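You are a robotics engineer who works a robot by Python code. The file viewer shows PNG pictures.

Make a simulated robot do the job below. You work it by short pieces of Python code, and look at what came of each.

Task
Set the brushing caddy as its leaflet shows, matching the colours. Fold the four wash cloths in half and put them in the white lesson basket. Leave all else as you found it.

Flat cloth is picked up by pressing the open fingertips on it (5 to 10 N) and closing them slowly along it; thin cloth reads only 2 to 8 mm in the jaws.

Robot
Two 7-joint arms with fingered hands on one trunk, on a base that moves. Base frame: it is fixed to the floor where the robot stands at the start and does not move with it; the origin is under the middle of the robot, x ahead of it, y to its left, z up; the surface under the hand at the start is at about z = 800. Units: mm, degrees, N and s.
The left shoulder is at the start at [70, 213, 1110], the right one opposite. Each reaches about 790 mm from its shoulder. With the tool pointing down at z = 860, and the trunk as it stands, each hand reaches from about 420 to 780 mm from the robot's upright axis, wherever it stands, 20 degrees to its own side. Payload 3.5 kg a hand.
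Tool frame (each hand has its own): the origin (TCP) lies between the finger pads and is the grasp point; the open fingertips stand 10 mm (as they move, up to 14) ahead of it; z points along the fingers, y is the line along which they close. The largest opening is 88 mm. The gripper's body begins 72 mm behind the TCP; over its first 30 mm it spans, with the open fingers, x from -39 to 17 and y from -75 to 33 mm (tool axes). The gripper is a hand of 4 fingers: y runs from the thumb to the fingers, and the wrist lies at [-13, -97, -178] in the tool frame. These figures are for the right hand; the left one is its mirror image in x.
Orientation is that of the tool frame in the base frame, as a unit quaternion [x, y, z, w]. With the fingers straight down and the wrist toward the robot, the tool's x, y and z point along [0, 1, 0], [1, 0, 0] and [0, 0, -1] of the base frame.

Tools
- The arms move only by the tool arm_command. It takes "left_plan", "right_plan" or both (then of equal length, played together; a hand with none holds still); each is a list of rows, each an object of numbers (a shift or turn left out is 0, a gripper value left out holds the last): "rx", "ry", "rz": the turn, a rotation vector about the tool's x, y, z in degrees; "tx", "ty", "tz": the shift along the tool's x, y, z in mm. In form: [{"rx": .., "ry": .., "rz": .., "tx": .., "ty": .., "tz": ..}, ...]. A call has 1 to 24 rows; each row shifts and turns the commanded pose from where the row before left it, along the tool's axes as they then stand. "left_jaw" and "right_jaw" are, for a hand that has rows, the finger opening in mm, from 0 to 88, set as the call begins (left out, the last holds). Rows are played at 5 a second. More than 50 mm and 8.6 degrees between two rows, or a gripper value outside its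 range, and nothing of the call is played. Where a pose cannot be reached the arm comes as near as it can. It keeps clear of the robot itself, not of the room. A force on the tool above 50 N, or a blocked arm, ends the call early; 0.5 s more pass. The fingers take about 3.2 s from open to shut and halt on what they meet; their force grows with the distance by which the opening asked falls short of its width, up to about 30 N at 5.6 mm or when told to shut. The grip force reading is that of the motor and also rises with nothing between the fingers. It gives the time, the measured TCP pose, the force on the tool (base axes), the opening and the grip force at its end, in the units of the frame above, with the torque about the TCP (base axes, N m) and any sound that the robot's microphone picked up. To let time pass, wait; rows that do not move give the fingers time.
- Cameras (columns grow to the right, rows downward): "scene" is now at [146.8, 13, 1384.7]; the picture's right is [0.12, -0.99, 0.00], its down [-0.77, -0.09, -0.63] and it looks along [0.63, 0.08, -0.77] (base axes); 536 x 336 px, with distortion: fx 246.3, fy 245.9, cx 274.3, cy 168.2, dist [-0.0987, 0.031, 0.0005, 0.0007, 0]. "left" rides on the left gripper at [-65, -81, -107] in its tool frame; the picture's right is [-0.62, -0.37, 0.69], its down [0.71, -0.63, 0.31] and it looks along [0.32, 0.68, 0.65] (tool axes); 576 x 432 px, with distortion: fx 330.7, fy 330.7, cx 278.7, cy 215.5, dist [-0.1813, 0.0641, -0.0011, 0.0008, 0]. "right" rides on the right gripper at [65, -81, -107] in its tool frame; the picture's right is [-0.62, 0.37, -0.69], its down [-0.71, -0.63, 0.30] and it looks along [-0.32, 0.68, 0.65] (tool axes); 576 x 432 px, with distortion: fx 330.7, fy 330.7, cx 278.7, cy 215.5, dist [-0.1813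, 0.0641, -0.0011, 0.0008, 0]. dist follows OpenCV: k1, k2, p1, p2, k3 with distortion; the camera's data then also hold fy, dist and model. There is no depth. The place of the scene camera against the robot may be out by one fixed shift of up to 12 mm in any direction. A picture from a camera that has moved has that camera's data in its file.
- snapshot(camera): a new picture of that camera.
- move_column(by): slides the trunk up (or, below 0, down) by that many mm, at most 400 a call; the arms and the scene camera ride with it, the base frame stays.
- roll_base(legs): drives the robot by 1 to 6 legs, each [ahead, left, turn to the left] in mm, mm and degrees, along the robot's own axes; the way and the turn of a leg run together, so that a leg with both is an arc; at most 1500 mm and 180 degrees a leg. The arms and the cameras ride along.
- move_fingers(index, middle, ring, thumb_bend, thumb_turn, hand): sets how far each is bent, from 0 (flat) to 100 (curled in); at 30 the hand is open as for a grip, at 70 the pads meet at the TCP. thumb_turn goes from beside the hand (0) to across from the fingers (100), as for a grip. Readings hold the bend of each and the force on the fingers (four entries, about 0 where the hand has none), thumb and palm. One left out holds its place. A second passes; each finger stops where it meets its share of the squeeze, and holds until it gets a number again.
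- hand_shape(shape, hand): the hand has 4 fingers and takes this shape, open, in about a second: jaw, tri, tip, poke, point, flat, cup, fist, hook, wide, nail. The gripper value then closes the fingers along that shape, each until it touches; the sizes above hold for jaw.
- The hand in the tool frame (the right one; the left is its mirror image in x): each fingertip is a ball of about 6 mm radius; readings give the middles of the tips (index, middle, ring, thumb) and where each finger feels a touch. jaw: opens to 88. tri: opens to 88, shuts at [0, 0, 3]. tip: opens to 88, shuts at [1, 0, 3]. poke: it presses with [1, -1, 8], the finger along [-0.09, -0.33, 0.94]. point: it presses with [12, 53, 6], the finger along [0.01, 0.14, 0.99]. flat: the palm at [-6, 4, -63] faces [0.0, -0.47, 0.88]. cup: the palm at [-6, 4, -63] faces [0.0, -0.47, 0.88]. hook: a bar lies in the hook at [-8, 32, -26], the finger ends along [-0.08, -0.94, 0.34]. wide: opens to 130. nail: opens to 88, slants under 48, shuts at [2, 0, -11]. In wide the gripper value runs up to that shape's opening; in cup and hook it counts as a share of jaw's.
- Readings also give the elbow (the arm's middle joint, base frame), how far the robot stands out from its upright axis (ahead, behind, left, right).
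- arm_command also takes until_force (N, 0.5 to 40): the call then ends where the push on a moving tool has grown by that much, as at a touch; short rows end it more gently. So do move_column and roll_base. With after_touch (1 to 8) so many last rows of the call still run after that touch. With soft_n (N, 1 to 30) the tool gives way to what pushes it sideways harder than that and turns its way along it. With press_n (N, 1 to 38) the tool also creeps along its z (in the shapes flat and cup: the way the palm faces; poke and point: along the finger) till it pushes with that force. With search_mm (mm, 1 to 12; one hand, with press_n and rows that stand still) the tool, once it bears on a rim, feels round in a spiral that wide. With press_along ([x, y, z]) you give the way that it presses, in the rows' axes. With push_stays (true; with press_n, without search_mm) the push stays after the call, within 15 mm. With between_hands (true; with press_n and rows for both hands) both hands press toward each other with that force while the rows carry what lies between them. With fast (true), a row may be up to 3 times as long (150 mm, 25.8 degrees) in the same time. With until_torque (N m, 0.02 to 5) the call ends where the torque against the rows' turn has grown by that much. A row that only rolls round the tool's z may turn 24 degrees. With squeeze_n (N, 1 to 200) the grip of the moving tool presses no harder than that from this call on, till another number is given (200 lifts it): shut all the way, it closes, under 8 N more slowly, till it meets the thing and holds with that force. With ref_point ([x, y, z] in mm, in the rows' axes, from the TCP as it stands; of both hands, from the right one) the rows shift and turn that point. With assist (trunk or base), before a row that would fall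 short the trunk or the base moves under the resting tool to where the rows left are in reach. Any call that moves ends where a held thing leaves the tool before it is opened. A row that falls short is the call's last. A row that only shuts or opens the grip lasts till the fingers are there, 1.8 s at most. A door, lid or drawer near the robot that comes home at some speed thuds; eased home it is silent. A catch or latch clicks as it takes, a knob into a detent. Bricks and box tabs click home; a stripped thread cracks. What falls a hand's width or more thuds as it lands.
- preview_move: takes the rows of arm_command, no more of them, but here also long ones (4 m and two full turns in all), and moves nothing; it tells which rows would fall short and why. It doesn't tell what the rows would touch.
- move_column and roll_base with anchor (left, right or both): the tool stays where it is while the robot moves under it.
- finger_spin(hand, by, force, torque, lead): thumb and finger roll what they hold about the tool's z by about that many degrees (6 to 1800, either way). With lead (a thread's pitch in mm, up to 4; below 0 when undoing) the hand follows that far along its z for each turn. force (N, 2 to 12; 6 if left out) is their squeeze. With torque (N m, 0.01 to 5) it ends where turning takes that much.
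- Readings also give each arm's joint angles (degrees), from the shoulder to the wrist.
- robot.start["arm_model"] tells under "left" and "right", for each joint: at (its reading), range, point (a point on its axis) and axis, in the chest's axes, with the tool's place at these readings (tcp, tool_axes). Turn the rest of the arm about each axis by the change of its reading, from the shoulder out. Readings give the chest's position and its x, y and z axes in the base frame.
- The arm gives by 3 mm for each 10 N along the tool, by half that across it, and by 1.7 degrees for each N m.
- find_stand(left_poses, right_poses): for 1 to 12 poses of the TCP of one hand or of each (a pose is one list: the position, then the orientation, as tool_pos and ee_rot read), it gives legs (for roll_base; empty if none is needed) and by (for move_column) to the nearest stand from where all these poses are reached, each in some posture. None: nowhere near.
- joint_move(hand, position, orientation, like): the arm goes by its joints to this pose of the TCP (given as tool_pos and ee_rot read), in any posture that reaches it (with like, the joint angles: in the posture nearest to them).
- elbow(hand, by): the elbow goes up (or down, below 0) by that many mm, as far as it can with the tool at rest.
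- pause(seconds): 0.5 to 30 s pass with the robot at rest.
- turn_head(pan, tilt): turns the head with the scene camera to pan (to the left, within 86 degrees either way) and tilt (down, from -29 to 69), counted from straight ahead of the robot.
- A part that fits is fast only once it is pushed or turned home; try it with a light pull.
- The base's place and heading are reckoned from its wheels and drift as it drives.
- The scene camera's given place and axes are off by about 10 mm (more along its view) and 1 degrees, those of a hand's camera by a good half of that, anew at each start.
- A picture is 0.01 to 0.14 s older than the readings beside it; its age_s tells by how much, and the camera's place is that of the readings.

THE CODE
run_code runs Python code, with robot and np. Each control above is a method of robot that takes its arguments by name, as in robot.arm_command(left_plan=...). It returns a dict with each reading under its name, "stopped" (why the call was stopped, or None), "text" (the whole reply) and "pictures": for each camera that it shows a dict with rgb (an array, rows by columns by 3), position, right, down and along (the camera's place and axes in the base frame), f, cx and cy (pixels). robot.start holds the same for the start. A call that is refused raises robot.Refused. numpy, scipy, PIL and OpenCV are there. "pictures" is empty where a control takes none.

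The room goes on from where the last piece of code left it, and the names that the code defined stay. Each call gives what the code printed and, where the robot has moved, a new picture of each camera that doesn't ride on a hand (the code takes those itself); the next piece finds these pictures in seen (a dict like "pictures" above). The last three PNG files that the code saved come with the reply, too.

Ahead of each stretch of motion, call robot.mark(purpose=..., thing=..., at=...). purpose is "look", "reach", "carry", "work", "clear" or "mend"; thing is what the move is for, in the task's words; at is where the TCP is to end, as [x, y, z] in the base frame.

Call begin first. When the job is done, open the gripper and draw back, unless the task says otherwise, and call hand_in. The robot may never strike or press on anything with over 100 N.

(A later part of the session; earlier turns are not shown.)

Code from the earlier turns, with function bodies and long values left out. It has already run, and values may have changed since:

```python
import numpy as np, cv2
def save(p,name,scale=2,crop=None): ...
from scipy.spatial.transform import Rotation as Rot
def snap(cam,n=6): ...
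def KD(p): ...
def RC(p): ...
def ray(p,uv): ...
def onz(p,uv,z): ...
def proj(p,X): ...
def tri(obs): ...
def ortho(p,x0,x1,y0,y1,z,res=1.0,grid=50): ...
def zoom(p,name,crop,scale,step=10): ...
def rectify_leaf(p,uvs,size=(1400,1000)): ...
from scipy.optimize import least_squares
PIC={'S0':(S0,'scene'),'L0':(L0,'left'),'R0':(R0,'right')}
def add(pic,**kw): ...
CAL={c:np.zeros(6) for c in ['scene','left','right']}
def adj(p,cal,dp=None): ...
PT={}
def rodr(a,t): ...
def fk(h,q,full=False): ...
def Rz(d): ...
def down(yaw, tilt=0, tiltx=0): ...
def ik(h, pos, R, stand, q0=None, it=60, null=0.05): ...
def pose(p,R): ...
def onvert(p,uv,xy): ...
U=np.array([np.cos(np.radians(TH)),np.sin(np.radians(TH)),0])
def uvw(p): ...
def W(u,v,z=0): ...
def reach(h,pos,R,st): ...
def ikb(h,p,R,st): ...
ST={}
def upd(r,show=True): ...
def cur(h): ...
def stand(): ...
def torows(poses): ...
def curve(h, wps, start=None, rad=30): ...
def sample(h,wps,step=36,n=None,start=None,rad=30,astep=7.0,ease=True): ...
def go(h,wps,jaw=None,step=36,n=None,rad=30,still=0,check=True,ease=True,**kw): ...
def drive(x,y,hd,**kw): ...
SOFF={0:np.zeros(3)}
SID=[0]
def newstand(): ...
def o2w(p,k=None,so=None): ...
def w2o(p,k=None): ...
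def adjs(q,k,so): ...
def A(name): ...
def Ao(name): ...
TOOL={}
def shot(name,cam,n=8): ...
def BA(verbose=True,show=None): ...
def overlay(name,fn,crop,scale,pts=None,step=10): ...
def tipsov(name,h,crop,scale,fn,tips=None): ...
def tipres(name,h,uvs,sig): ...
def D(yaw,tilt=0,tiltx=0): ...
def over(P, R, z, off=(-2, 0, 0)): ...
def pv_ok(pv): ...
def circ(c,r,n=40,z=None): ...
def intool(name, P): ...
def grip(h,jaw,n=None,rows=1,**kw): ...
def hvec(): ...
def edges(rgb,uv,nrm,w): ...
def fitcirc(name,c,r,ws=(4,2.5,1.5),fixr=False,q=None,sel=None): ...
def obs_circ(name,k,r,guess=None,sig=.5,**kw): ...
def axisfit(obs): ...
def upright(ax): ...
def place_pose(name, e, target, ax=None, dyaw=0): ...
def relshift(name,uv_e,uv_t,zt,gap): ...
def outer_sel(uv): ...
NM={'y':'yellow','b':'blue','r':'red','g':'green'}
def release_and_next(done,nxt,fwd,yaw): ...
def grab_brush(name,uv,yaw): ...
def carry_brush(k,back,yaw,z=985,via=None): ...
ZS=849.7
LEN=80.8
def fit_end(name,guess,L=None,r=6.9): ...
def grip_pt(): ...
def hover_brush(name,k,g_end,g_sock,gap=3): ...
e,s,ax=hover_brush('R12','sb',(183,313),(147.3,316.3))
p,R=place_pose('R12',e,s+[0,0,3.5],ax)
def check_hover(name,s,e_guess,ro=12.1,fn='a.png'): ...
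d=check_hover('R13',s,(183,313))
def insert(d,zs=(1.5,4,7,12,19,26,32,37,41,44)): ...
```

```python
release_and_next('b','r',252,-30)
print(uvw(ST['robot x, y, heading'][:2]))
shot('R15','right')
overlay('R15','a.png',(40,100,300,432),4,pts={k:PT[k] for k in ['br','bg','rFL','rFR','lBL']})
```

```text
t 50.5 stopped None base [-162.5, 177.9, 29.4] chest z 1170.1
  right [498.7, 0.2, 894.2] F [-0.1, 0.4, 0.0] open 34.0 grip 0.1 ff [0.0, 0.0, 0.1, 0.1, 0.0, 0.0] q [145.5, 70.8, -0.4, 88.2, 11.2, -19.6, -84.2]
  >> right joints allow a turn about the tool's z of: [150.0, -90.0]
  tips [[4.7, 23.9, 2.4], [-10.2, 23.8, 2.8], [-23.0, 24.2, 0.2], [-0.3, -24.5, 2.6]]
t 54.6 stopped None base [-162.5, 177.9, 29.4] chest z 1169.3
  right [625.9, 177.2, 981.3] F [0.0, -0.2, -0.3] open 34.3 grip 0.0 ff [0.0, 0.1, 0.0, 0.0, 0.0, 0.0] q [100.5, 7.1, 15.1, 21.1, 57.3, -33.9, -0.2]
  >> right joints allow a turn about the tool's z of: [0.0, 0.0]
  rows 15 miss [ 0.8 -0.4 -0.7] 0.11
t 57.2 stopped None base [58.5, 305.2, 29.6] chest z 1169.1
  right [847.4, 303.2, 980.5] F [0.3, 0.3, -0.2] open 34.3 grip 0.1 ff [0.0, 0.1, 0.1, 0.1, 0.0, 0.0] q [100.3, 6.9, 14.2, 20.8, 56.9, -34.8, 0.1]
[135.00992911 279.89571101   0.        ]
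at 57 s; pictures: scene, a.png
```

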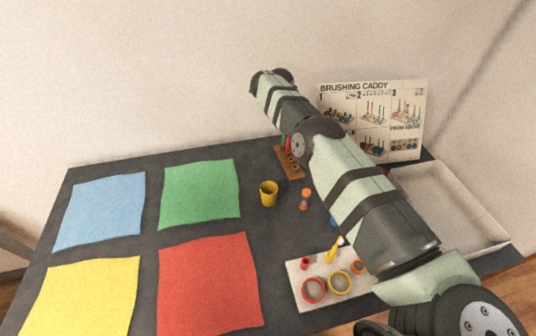

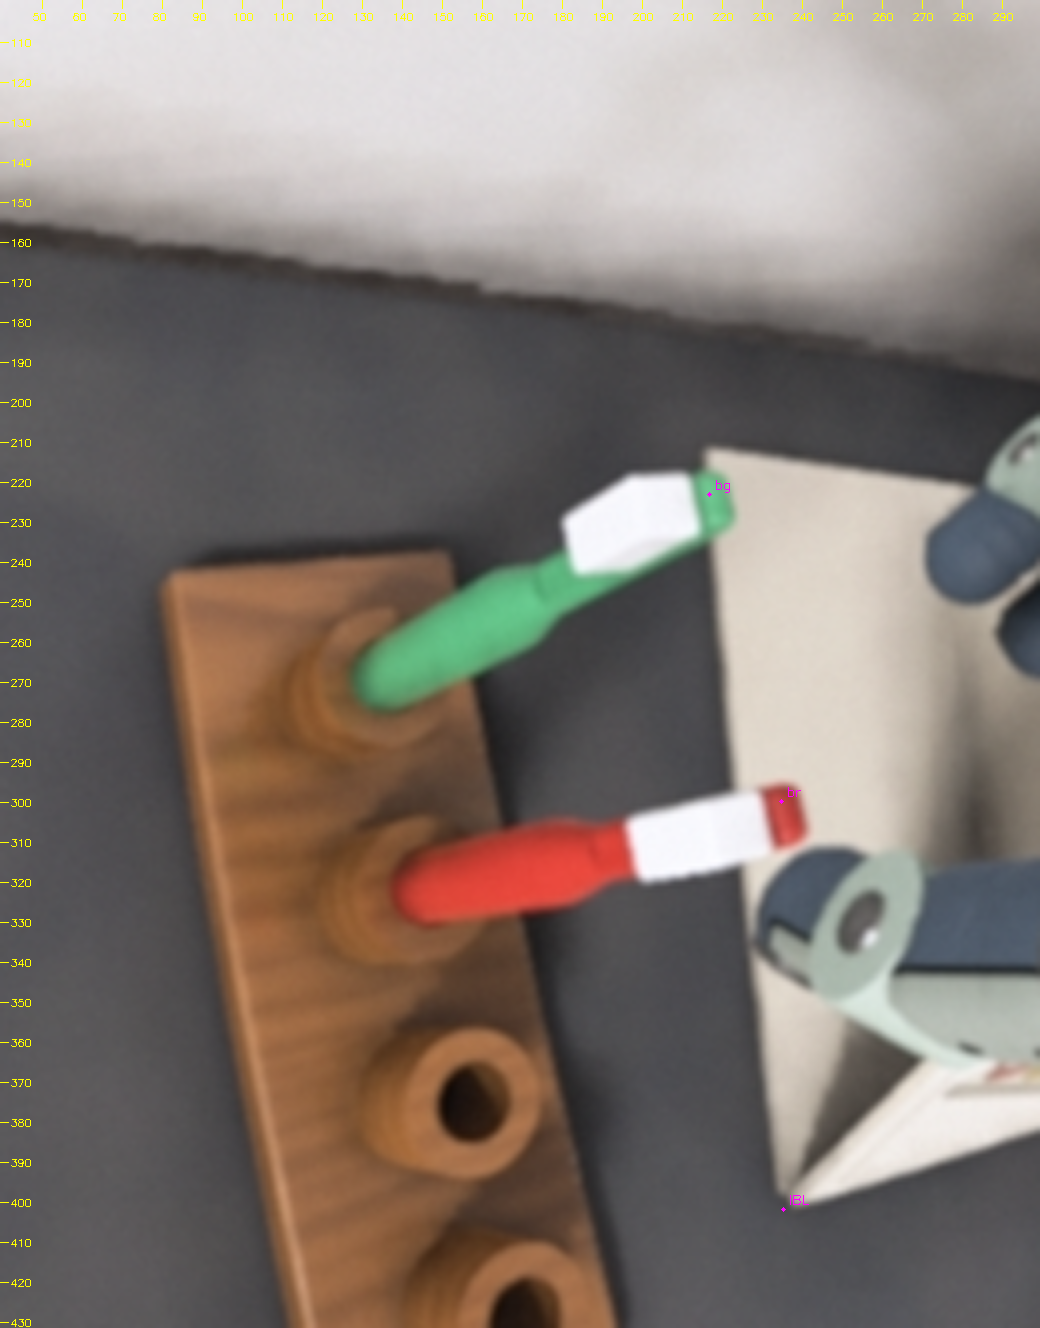

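```python
r=grab_brush('R15',(235.3,303),-30);print(r['right_touch'])
shot('R16','right');zoom(PIC['R16'][0],'a.png',(120,100,420,400),3,20)
```

```text
in tool [-6.  -2.1 90.5]
t 59.5 stopped None base [58.6, 305.2, 29.6] chest z 1169.3
  right [844.4, 300.5, 891.4] F [-0.1, -0.1, -0.2] open 34.3 grip 0.1 ff [0.1, 0.0, 0.1, 0.0, 0.1, 0.0] q [90.6, 7.8, 16.6, 19.6, 51.0, -28.3, 6.1]
  >> right joints allow a turn about the tool's z of: [0.0, 0.0]
  rows 6 miss [-0.8  0.4  0.4] 0.16
t 61.3 stopped None base [58.6, 305.2, 29.6] chest z 1169.3
  right [844.4, 300.6, 891.4] F [-0.2, 0.2, -0.1] open 4.3 grip 7.4 ff [4.2, 2.4, 0.1, 0.0, 6.7, 0.1] q [90.6, 7.7, 16.6, 19.6, 51.0, -28.3, 6.1]
  >> right joints allow a turn about the tool's z of: [0.0, 0.0]
  tips [[4.7, 9.1, 4.6], [-9.9, 8.4, 3.4], [-22.4, 2.0, 0.0], [0.3, -8.7, 3.2]]
[[3.7, 7.2, 3.5], [-6.3, 5.4, 1.8], None, [-0.5, -4.7, 2.3]]
at 61 s; pictures: scene, a.png
```

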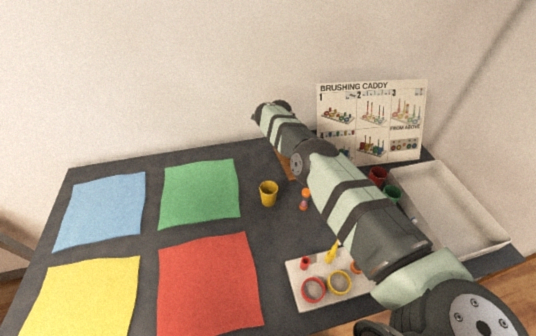

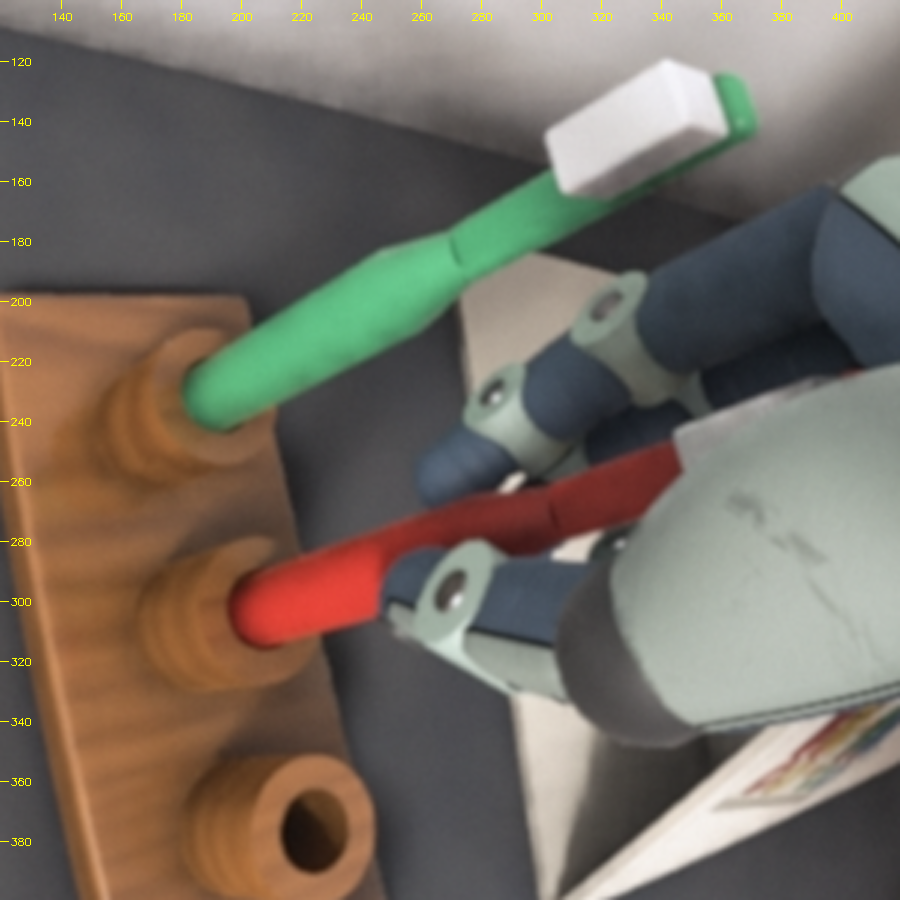

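```python
carry_brush('sr',225,50)
shot('R17','right');shot('S17','scene')
overlay('R17','a.png',(60,180,340,432),4,pts={k:PT[k] for k in ['sb','sg','sy','sr','cFL']});overlay('S17','b.png',(220,120,390,250),7,pts={k:PT[k] for k in ['sb','sg','sy','sr','cFL']})
```

```text
t 65.7 stopped None base [58.6, 305.2, 29.6] chest z 1168.9
  right [624.0, 373.7, 985.1] F [-0.2, -0.2, -0.5] open 4.8 grip 9.9 ff [7.4, 4.3, 0.0, 0.0, 9.0, 0.0] q [133.6, 47.7, 40.1, 112.5, 36.7, 3.8, -49.5]
  >> right joints allow a turn about the tool's z of: [250.0, -210.0]
  rows 16 miss [-0.7 -0.4  0.1] 0.29
t 68.0 stopped None base [-136.5, 188.0, 29.9] chest z 1169.0
  right [425.8, 263.6, 984.9] F [0.5, -0.1, -0.3] open 4.9 grip 9.9 ff [8.1, 5.5, 0.0, 0.0, 9.4, 0.0] q [133.5, 47.6, 40.1, 112.5, 36.6, 3.9, -49.4]
at 68 s; pictures: scene, a.png, b.png
```

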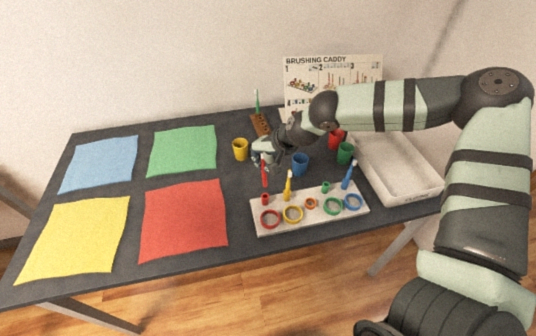

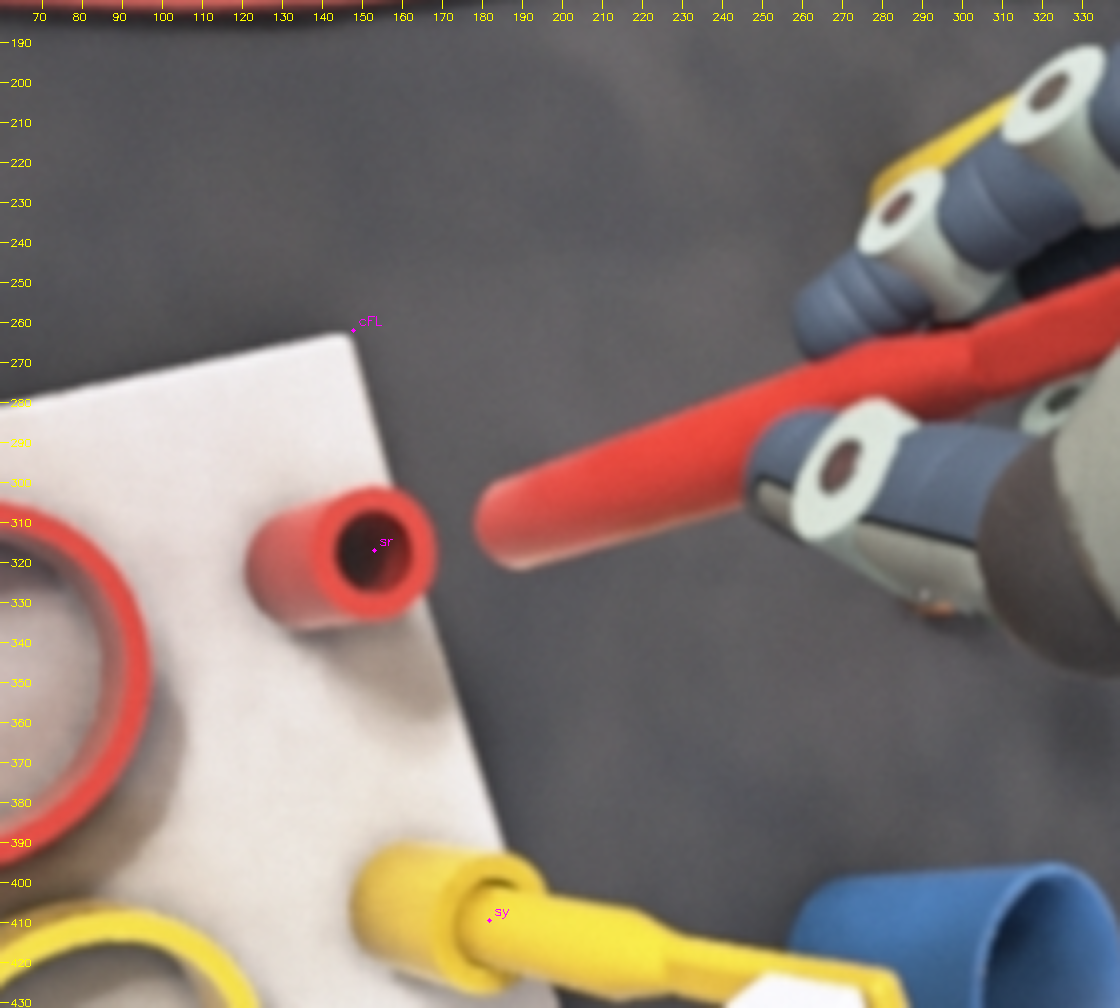

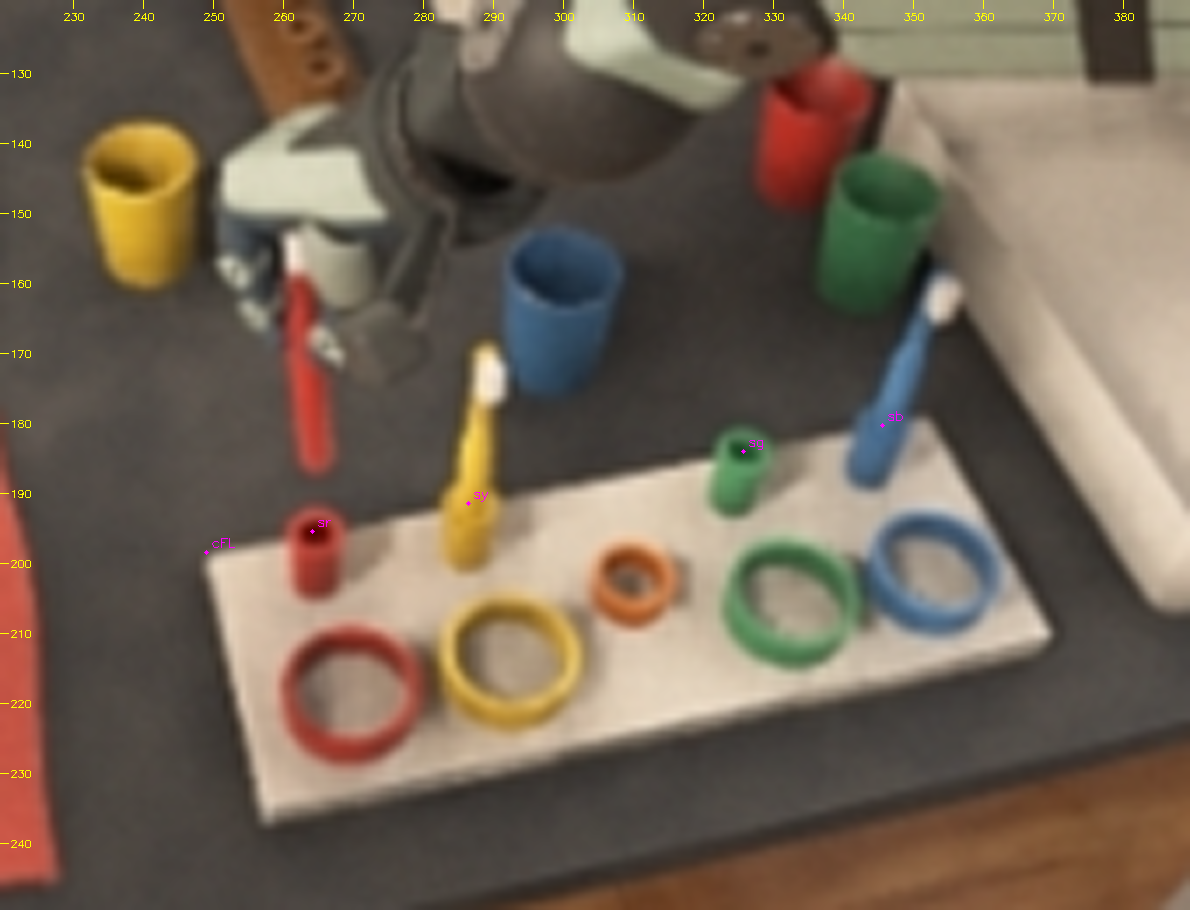

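```python
LEN=81.5
e,s,ax=hover_brush('R17','sr',(188,310),(152.5,317))
ax=ax*[.75,.75,1];ax/=np.linalg.norm(ax)
p,R=place_pose('R17',e,s+[0,0,3.5],ax)
print('yellow top in tool at the end',R.T@(w2o([*PT['sy'][:2],951])-(p-[0,0,40])))
go('right',[(p,R)],step=20)
shot('R18','right')
d=check_hover('R18',s,(188,310))
```

```text
end [[188.6 310.3]] 0.06 tool [-5.7 -0.3 81.5]
sock [427.8 259.8 849.7] 7.42 0.06 [427.8 260.1 849.8]
grip [-0.8  1.   3. ] axis [-0.041  0.055  0.998]
yellow top in tool at the end [-56.8758794  -38.91078403 -59.22681422]
t 69.2 stopped None base [-136.4, 188.0, 29.9] chest z 1169.0
  right [428.5, 260.1, 935.3] F [0.2, 0.2, -0.2] open 4.0 grip 10.0 ff [7.0, 4.6, 0.1, 0.0, 8.5, 0.0] q [126.2, 49.9, 37.7, 111.2, 28.4, 7.6, -53.6]
  >> right joints allow a turn about the tool's z of: [260.0, -210.0]
  rows 4 miss [ 0.  -0.2  0.4] 0.24
end [[189.8 308.8]] 0.06 tool [-5.8  0.7 81.3]
socket - end [-1.04 -0.16 -4.1 ]
at 69 s; pictures: scene, a.png
```

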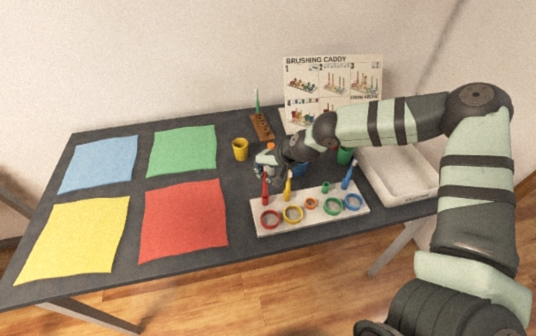

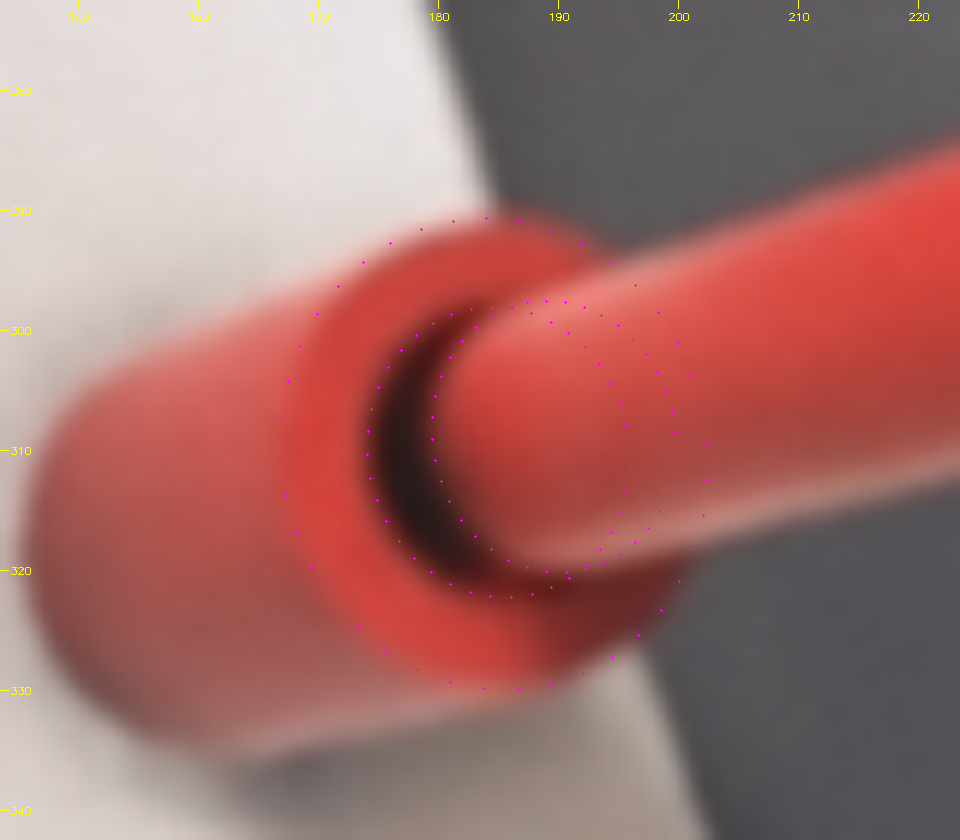

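```python
r=insert(d*0.9)
shot('R19','right');zoom(PIC['R19'][0],'b.png',(140,230,340,432),5)
```

```text
t 72.1 stopped stopped in row 10 (right hand): the force on the tool changed by as much as was asked; the commanded pose now lies on the row's line, as far along as the tool got base [-136.4, 188.0, 29.9] chest z 1169.0
  right [427.3, 259.9, 894.7] F [0.1, 0.3, 0.4] open 4.0 grip 10.2 ff [7.1, 4.7, 0.1, 0.0, 8.8, 0.0] q [119.9, 48.9, 36.1, 109.6, 22.7, 11.3, -56.1]
  >> right joints allow a turn about the tool's z of: [260.0, -210.0] | stopped in row 10 (right hand): the force on the tool changed by as much as was asked; the commanded pose now lies on the row's line, as far along as the tool got
at 72 s; pictures: scene, b.png
```

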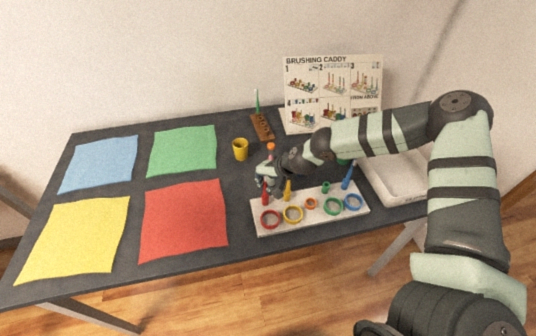

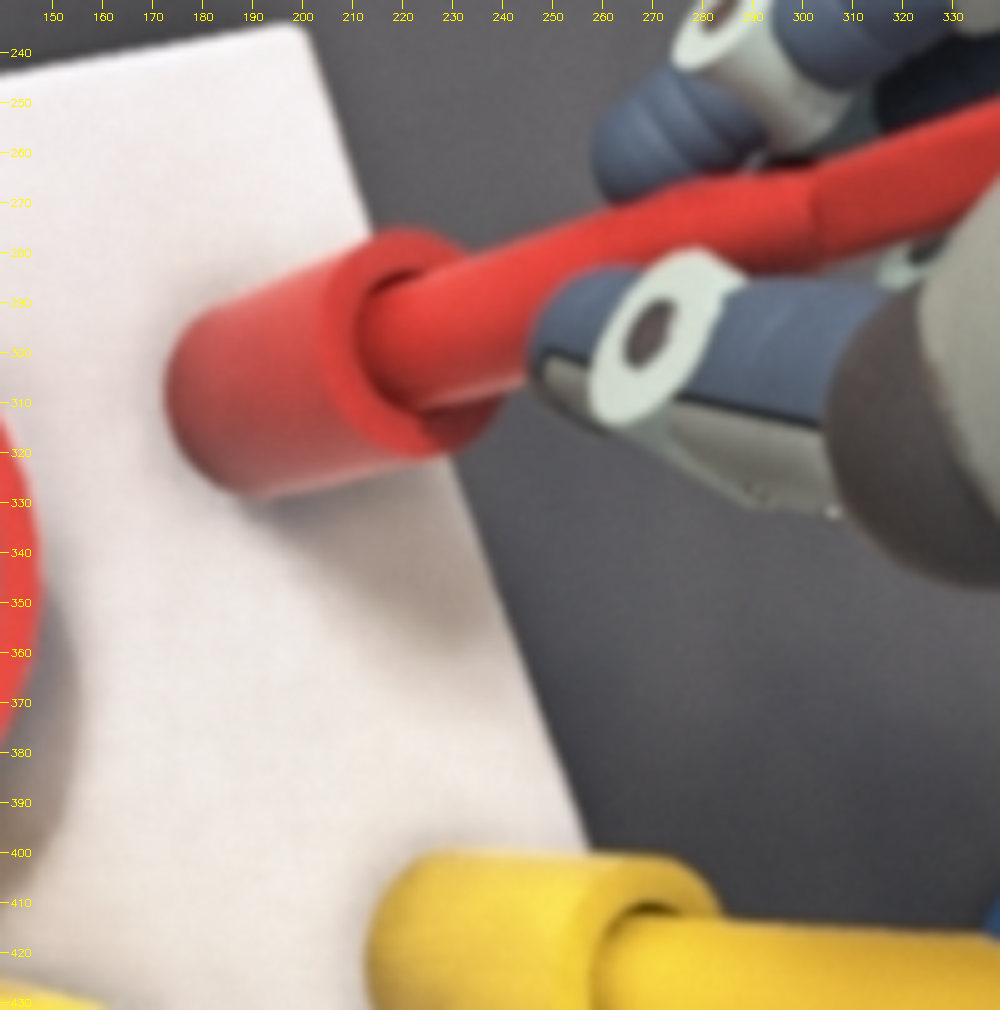

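```python
release_and_next('r','g',272,-22)
print(uvw(ST['robot x, y, heading'][:2]))
shot('R20','right')
overlay('R20','a.png',(40,180,300,432),4,pts={k:PT[k] for k in ['bg']})
```

```text
t 73.7 stopped None base [-136.4, 188.0, 29.9] chest z 1169.0
  right [427.2, 259.9, 894.6] F [0.1, 0.3, -0.1] open 35.1 grip 0.0 ff [0.0, 0.0, 0.0, 0.0, 0.0, 0.0] q [119.9, 48.9, 36.1, 109.7, 22.7, 11.3, -56.1]
  >> right joints allow a turn about the tool's z of: [260.0, -210.0]
  tips [[3.9, 23.3, 3.2], [-9.2, 23.2, 2.5], [-23.3, 24.9, -0.9], [0.0, -24.0, 2.8]]
t 77.6 stopped None base [-136.4, 188.0, 29.9] chest z 1169.4
  right [647.4, 180.2, 981.1] F [0.4, 0.0, -0.2] open 35.3 grip 0.2 ff [0.1, 0.0, 0.0, 0.1, 0.1, 0.0] q [107.8, 17.8, 33.4, 37.6, 58.9, -14.0, -11.1]
  >> right joints allow a turn about the tool's z of: [10.0, -80.0]
  rows 15 miss [ 1.3  0.5 -0.9] 0.01
t 79.8 stopped None base [104.7, 326.9, 30.2] chest z 1169.5
  right [890.5, 324.5, 979.6] F [0.3, -0.4, -0.1] open 35.3 grip 0.0 ff [0.1, 0.0, 0.1, 0.1, 0.0, 0.0] q [108.3, 18.1, 33.7, 38.6, 59.0, -13.5, -11.0]
[185.23628559 288.98653689   0.        ]
at 80 s; pictures: scene, a.png
```

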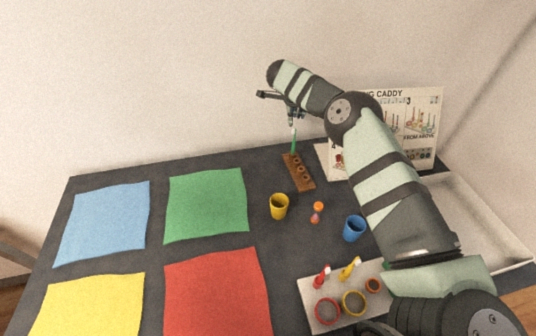

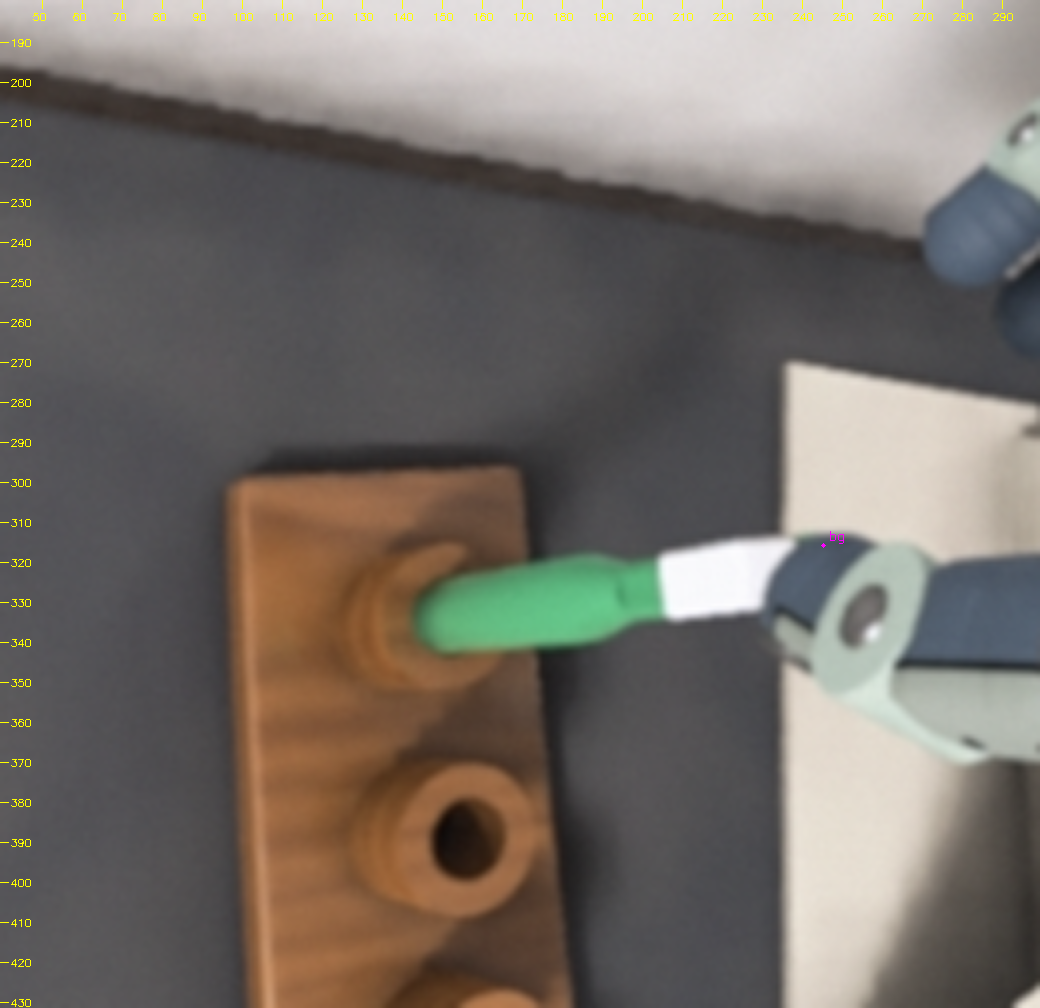

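```python
c,r_,e_=fitcirc('R20',onz(A('R20'),(151.5,333),829),6.9,ws=(3,2,1.5),fixr=True,sel=lambda uv:uv[:,0]<uv[:,0].mean()+1)
print(intool('R20',c),intool('R20',onz(A('R20'),(243,319),948)))
r=grab_brush('R20',(243,319),-22);print(r['right_touch'])
shot('R21','right');zoom(PIC['R21'][0],'a.png',(120,100,420,400),3,20)
```

```text
[-15.50687223  -5.42798419 150.6320918 ] [-13.54315702  -6.36217185  31.62963723]
in tool [-13.4  -6.3  89.6]
t 81.9 stopped None base [103.3, 328.6, 30.3] chest z 1169.3
  right [879.7, 314.6, 892.8] F [-0.1, 0.1, -0.1] open 35.3 grip 0.0 ff [0.0, 0.0, 0.0, 0.0, 0.0, 0.0] q [100.4, 21.1, 34.9, 43.6, 52.2, -5.4, -5.0]
  >> right joints allow a turn about the tool's z of: [10.0, -80.0]
  rows 6 miss [-2.4 -1.3  1.8] 0.25
t 84.0 stopped None base [103.3, 328.6, 30.3] chest z 1169.3
  right [880.2, 314.9, 893.0] F [0.3, 0.2, 0.6] open 3.3 grip 7.8 ff [5.9, 1.0, 0.0, 0.1, 6.6, 0.0] q [100.3, 21.0, 34.9, 43.3, 52.1, -5.6, -5.1]
  >> right joints allow a turn about the tool's z of: [10.0, -80.0]
  tips [[4.5, 5.9, 4.2], [-9.2, 4.0, 2.9], [-22.9, -0.4, 0.0], [-0.7, -12.2, 2.7]]
[[2.5, 3.3, 3.5], [-6.2, 2.4, 3.1], None, [-1.3, -8.6, 3.4]]
at 84 s; pictures: scene, a.png
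```

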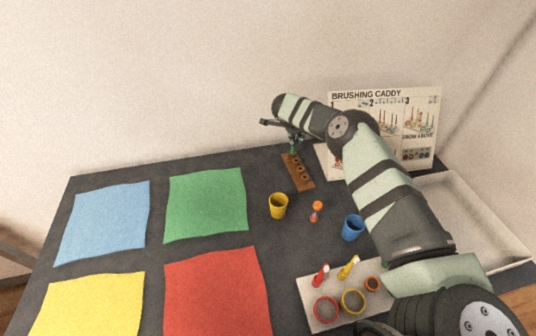

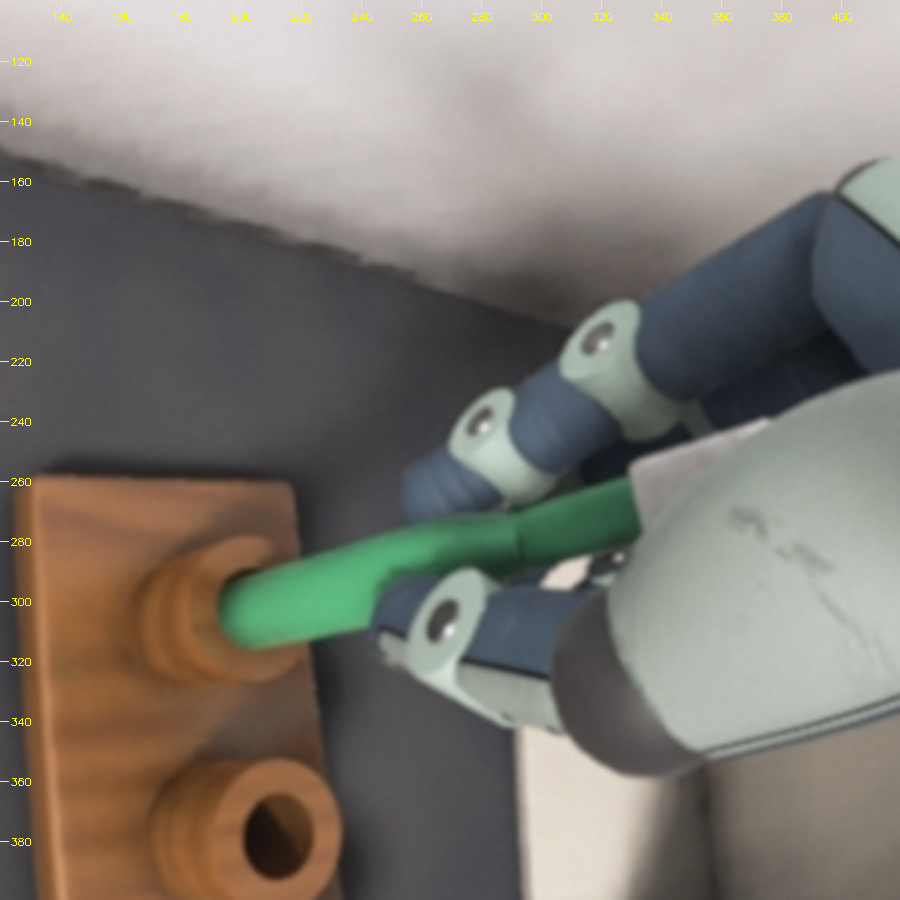

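```python
carry_brush('sg',290,60,z=988,via=-20*U)
shot('R22','right');shot('S22','scene')
overlay('R22','a.png',(20,130,340,432),4,pts={k:PT[k] for k in ['sb','sg','sy','sr','cFL']});overlay('S22','b.png',(220,120,390,250),7,pts={k:PT[k] for k in ['sb','sg','sy','sr','cFL']})
```

```text
t 87.7 stopped None base [103.3, 328.6, 30.3] chest z 1169.7
  right [730.7, 213.5, 986.7] F [0.5, -0.1, -0.4] open 3.6 grip 6.8 ff [5.8, 1.0, 0.0, 0.1, 6.7, 0.0] q [155.3, 72.6, 18.5, 96.5, 42.2, -21.0, -92.9]
  >> right joints allow a turn about the tool's z of: [290.0, -180.0]
  rows 16 miss [-0.9 -1.1 -1.3] 0.23
t 90.3 stopped None base [-158.7, 179.1, 30.4] chest z 1169.6
  right [472.7, 65.4, 987.1] F [0.3, 0.0, -0.1] open 4.3 grip 6.6 ff [5.9, 1.3, 0.0, 0.0, 5.9, 0.0] q [155.1, 72.5, 18.5, 96.5, 42.1, -21.0, -92.7]
at 90 s; pictures: scene, a.png, b.png
```

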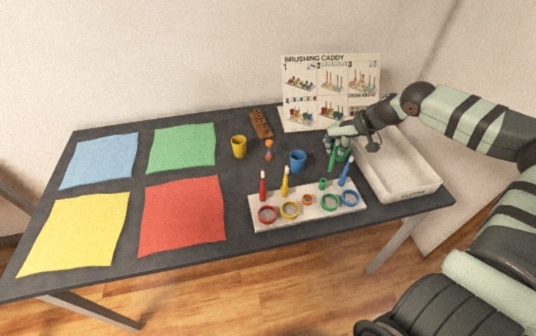

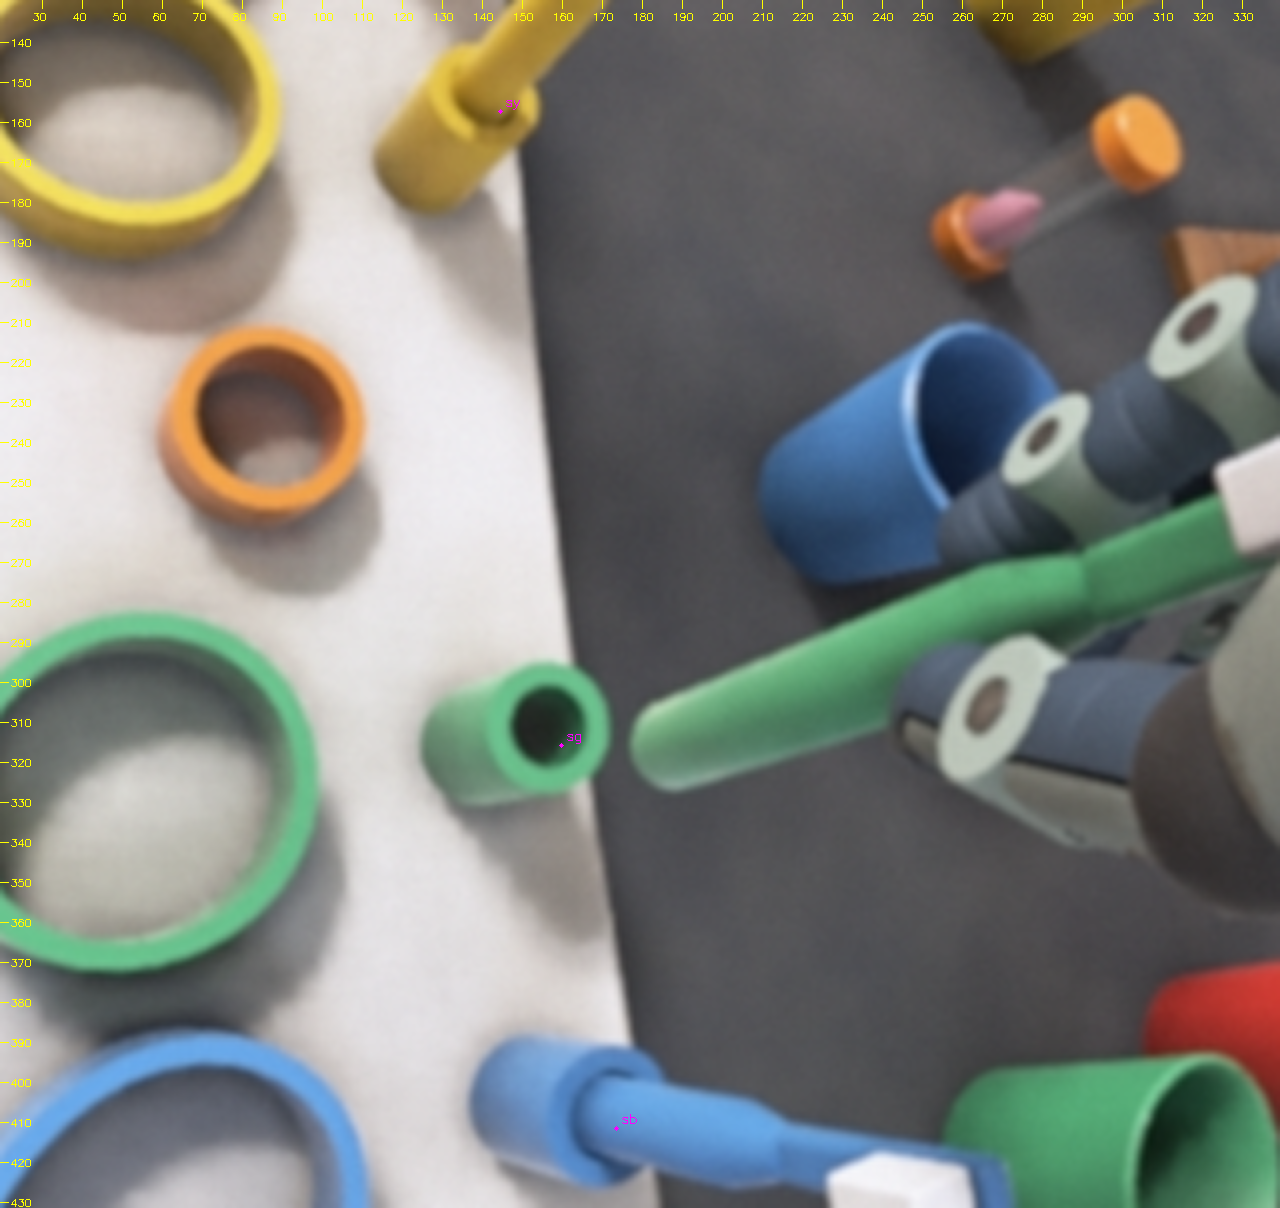

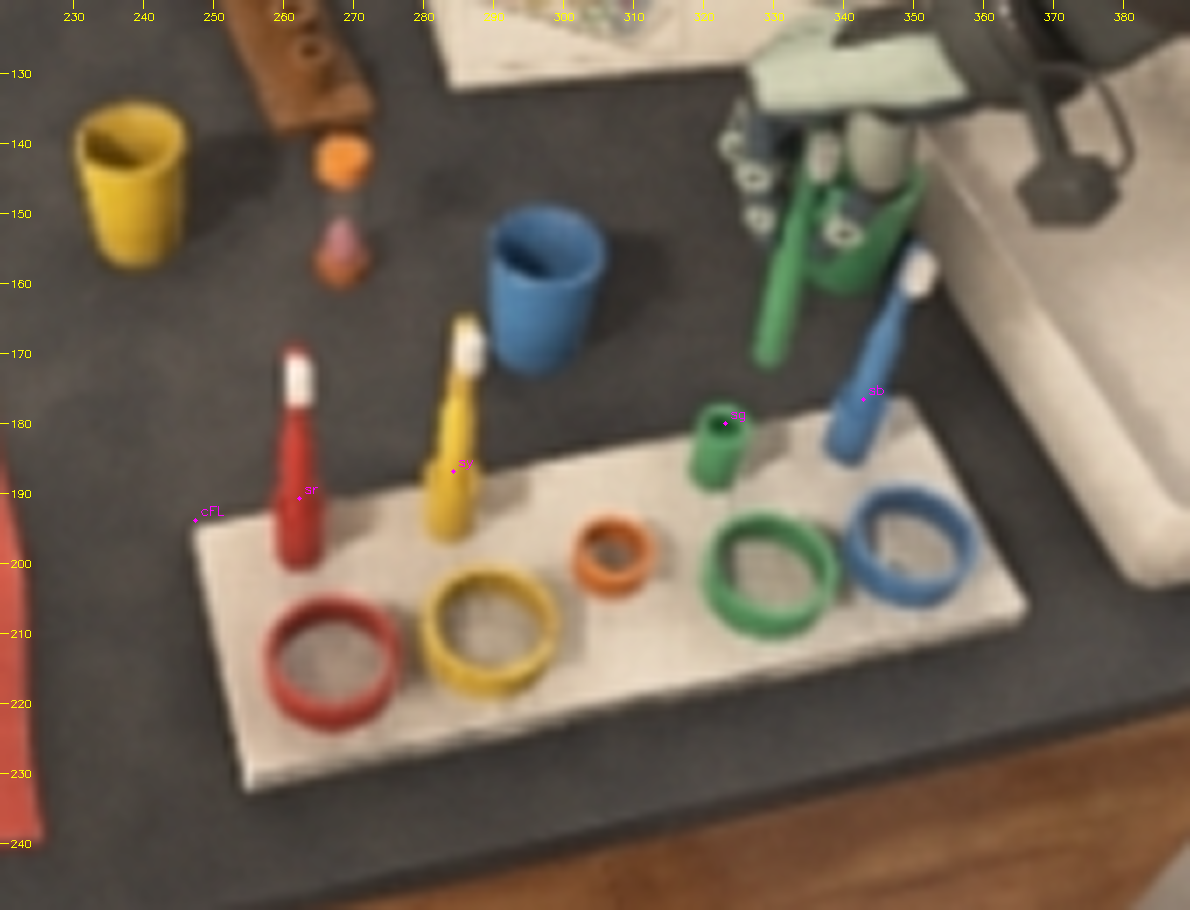

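```python
def toolray(name,uv):
    q=adj(PIC[name][0],CAL[PIC[name][1]]);o,d=ray(q,uv);p,R=TOOL[name];return R.T@(o-p),R.T@d
def along(name,uv_end,uv_j,L,gp):
    o,d=toolray(name,uv_end);e=o+d*(L-o[2])/d[2];a=np.array(gp)-e;a/=np.linalg.norm(a)
    o,d=toolray(name,uv_j);s=np.linalg.lstsq(np.stack([a,-d],1),o-e,rcond=None)[0];return s[0],e,np.linalg.norm(e+a*s[0]-o-d*s[1])
print('red',along('R17',(188.6,310.3),(302,270.5),81.5,(-.8,1,3)))
print('blue',along('R12',(183.6,313),(300,269),80.8,(-1.2,.3,3)))
print('yellow',along('R6',(184.5,312.5),(299,279),80.8,(-1.5,-2.5,3)))
e=fit_end('R22',(187,315),L=83);ue=proj(A('R22'),e)[0];gp=grip_pt();print(gp)
for L in [82,84,86,88]:print(L,along('R22',ue,(290,276),L,gp))
```

```text
red (np.float64(98.15085352426998), array([-5.68310491, -0.2522771 , 81.5       ]), np.float64(0.4230240067389273))
blue (np.float64(96.04232943936147), array([-3.75707415, -4.25993638, 80.8       ]), np.float64(1.0795495693902484))
yellow (np.float64(96.41406764649166), array([-3.99704255, -3.34264757, 80.8       ]), np.float64(0.027372264038133597))
end [[187.5 315.7]] 0.05 tool [-7.3 -2.7 83. ]
[-2.31867524 -2.4541977   3.        ]
82 (np.float64(93.26389977784191), array([-6.93236218, -3.07551292, 82.        ]), np.float64(2.840793984748281))
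84 (np.float64(95.4875508046773), array([-7.68173191, -2.26920058, 84.        ]), np.float64(2.8353507061459005))
86 (np.float64(97.7214563728511), array([-8.43110163, -1.46288824, 86.        ]), np.float64(2.8300426166102715))
88 (np.float64(99.9646363182397), array([-9.18047136, -0.6565759 , 88.        ]), np.float64(2.824864746022294))
at 90 s; pictures: none, as the robot has not moved
```

```python
LEN=84.5
e,s,ax=hover_brush('R22','sg',(187,315),(156.2,310.5))
q=A('R22');n=np.cross(ray(q,proj(q,e)[0])[1],ray(q,(290,276))[1]);n/=np.linalg.norm(n);ax=ax-n*(ax@n);ax/=np.linalg.norm(ax);print(ax)
ax=ax*[.8,.8,1];ax/=np.linalg.norm(ax)
p,R=place_pose('R22',e,s+[0,0,4],ax)
print('blue top in tool at the end',R.T@(w2o([*PT['sb'][:2],951])-(p-[0,0,40])))
go('right',[(p,R)],step=20)
shot('R23','right')
d=check_hover('R23',s,(187,315))
```

```text
end [[187.4 315.7]] 0.07 tool [-7.8 -2.1 84.5]
sock [478.5  69.1 849.7] 7.45 0.05 [481.3  66.  849.8]
grip [-2.3 -2.5  3. ] axis [-0.059  0.026  0.998]
[-0.07177062  0.05259379  0.99603357]
blue top in tool at the end [-50.99924515 -50.93714154 -56.9531712 ]
t 91.5 stopped None base [-158.7, 179.1, 30.4] chest z 1169.6
  right [479.3, 70.6, 937.9] F [0.4, 0.1, -0.1] open 4.3 grip 6.9 ff [5.9, 1.2, 0.0, 0.0, 5.8, 0.0] q [141.9, 70.9, 19.9, 91.8, 30.7, -24.0, -91.0]
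  >> right joints allow a turn about the tool's z of: [160.0, -180.0]
  rows 4 miss [-0.2  0.1 -0.6] 0.18
end [[187.7 315.8]] 0.09 tool [-8.5 -2.1 84.1]
socket - end [-0.35  0.59 -3.7 ]
at 91 s; pictures: scene, a.png
```

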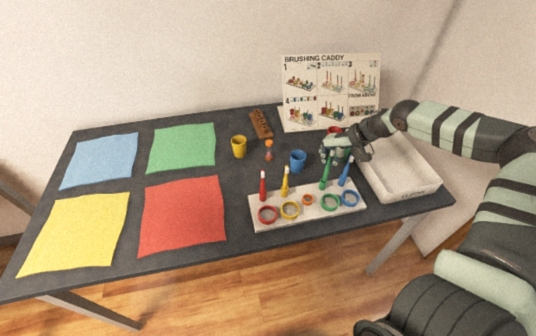

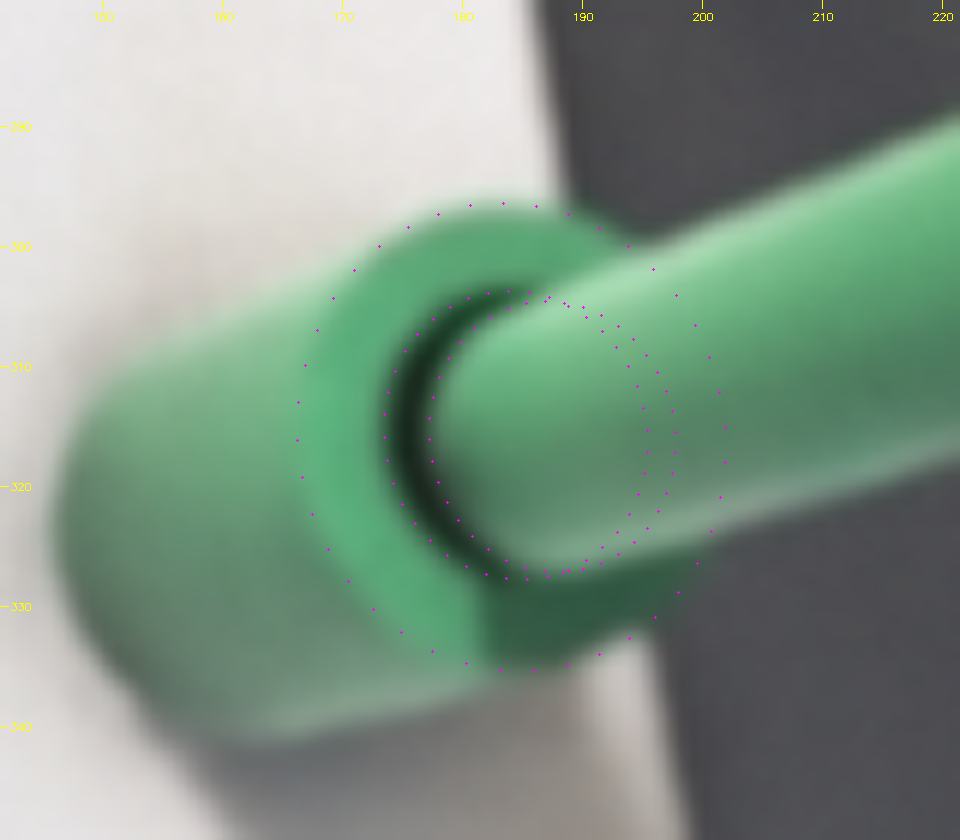

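```python
r=insert(d*0.8)
shot('R24','right');zoom(PIC['R24'][0],'b.png',(140,230,340,432),5)
```

```text
t 92.9 stopped stopped in row 5 (right hand): the force on the tool changed by as much as was asked; the commanded pose now lies on the row's line, as far along as the tool got base [-158.7, 179.1, 30.4] chest z 1169.6
  right [479.7, 71.4, 933.1] F [0.6, -0.1, 2.1] open 2.6 grip 9.2 ff [7.6, 1.5, 0.1, 0.0, 8.8, 0.0] q [140.8, 70.8, 19.9, 91.8, 29.6, -23.6, -90.8]
  >> right joints allow a turn about the tool's z of: [160.0, -180.0] | stopped in row 5 (right hand): the force on the tool changed by as much as was asked; the commanded pose now lies on the row's line, as far along as the tool got
at 93 s; pictures: scene, b.png
```

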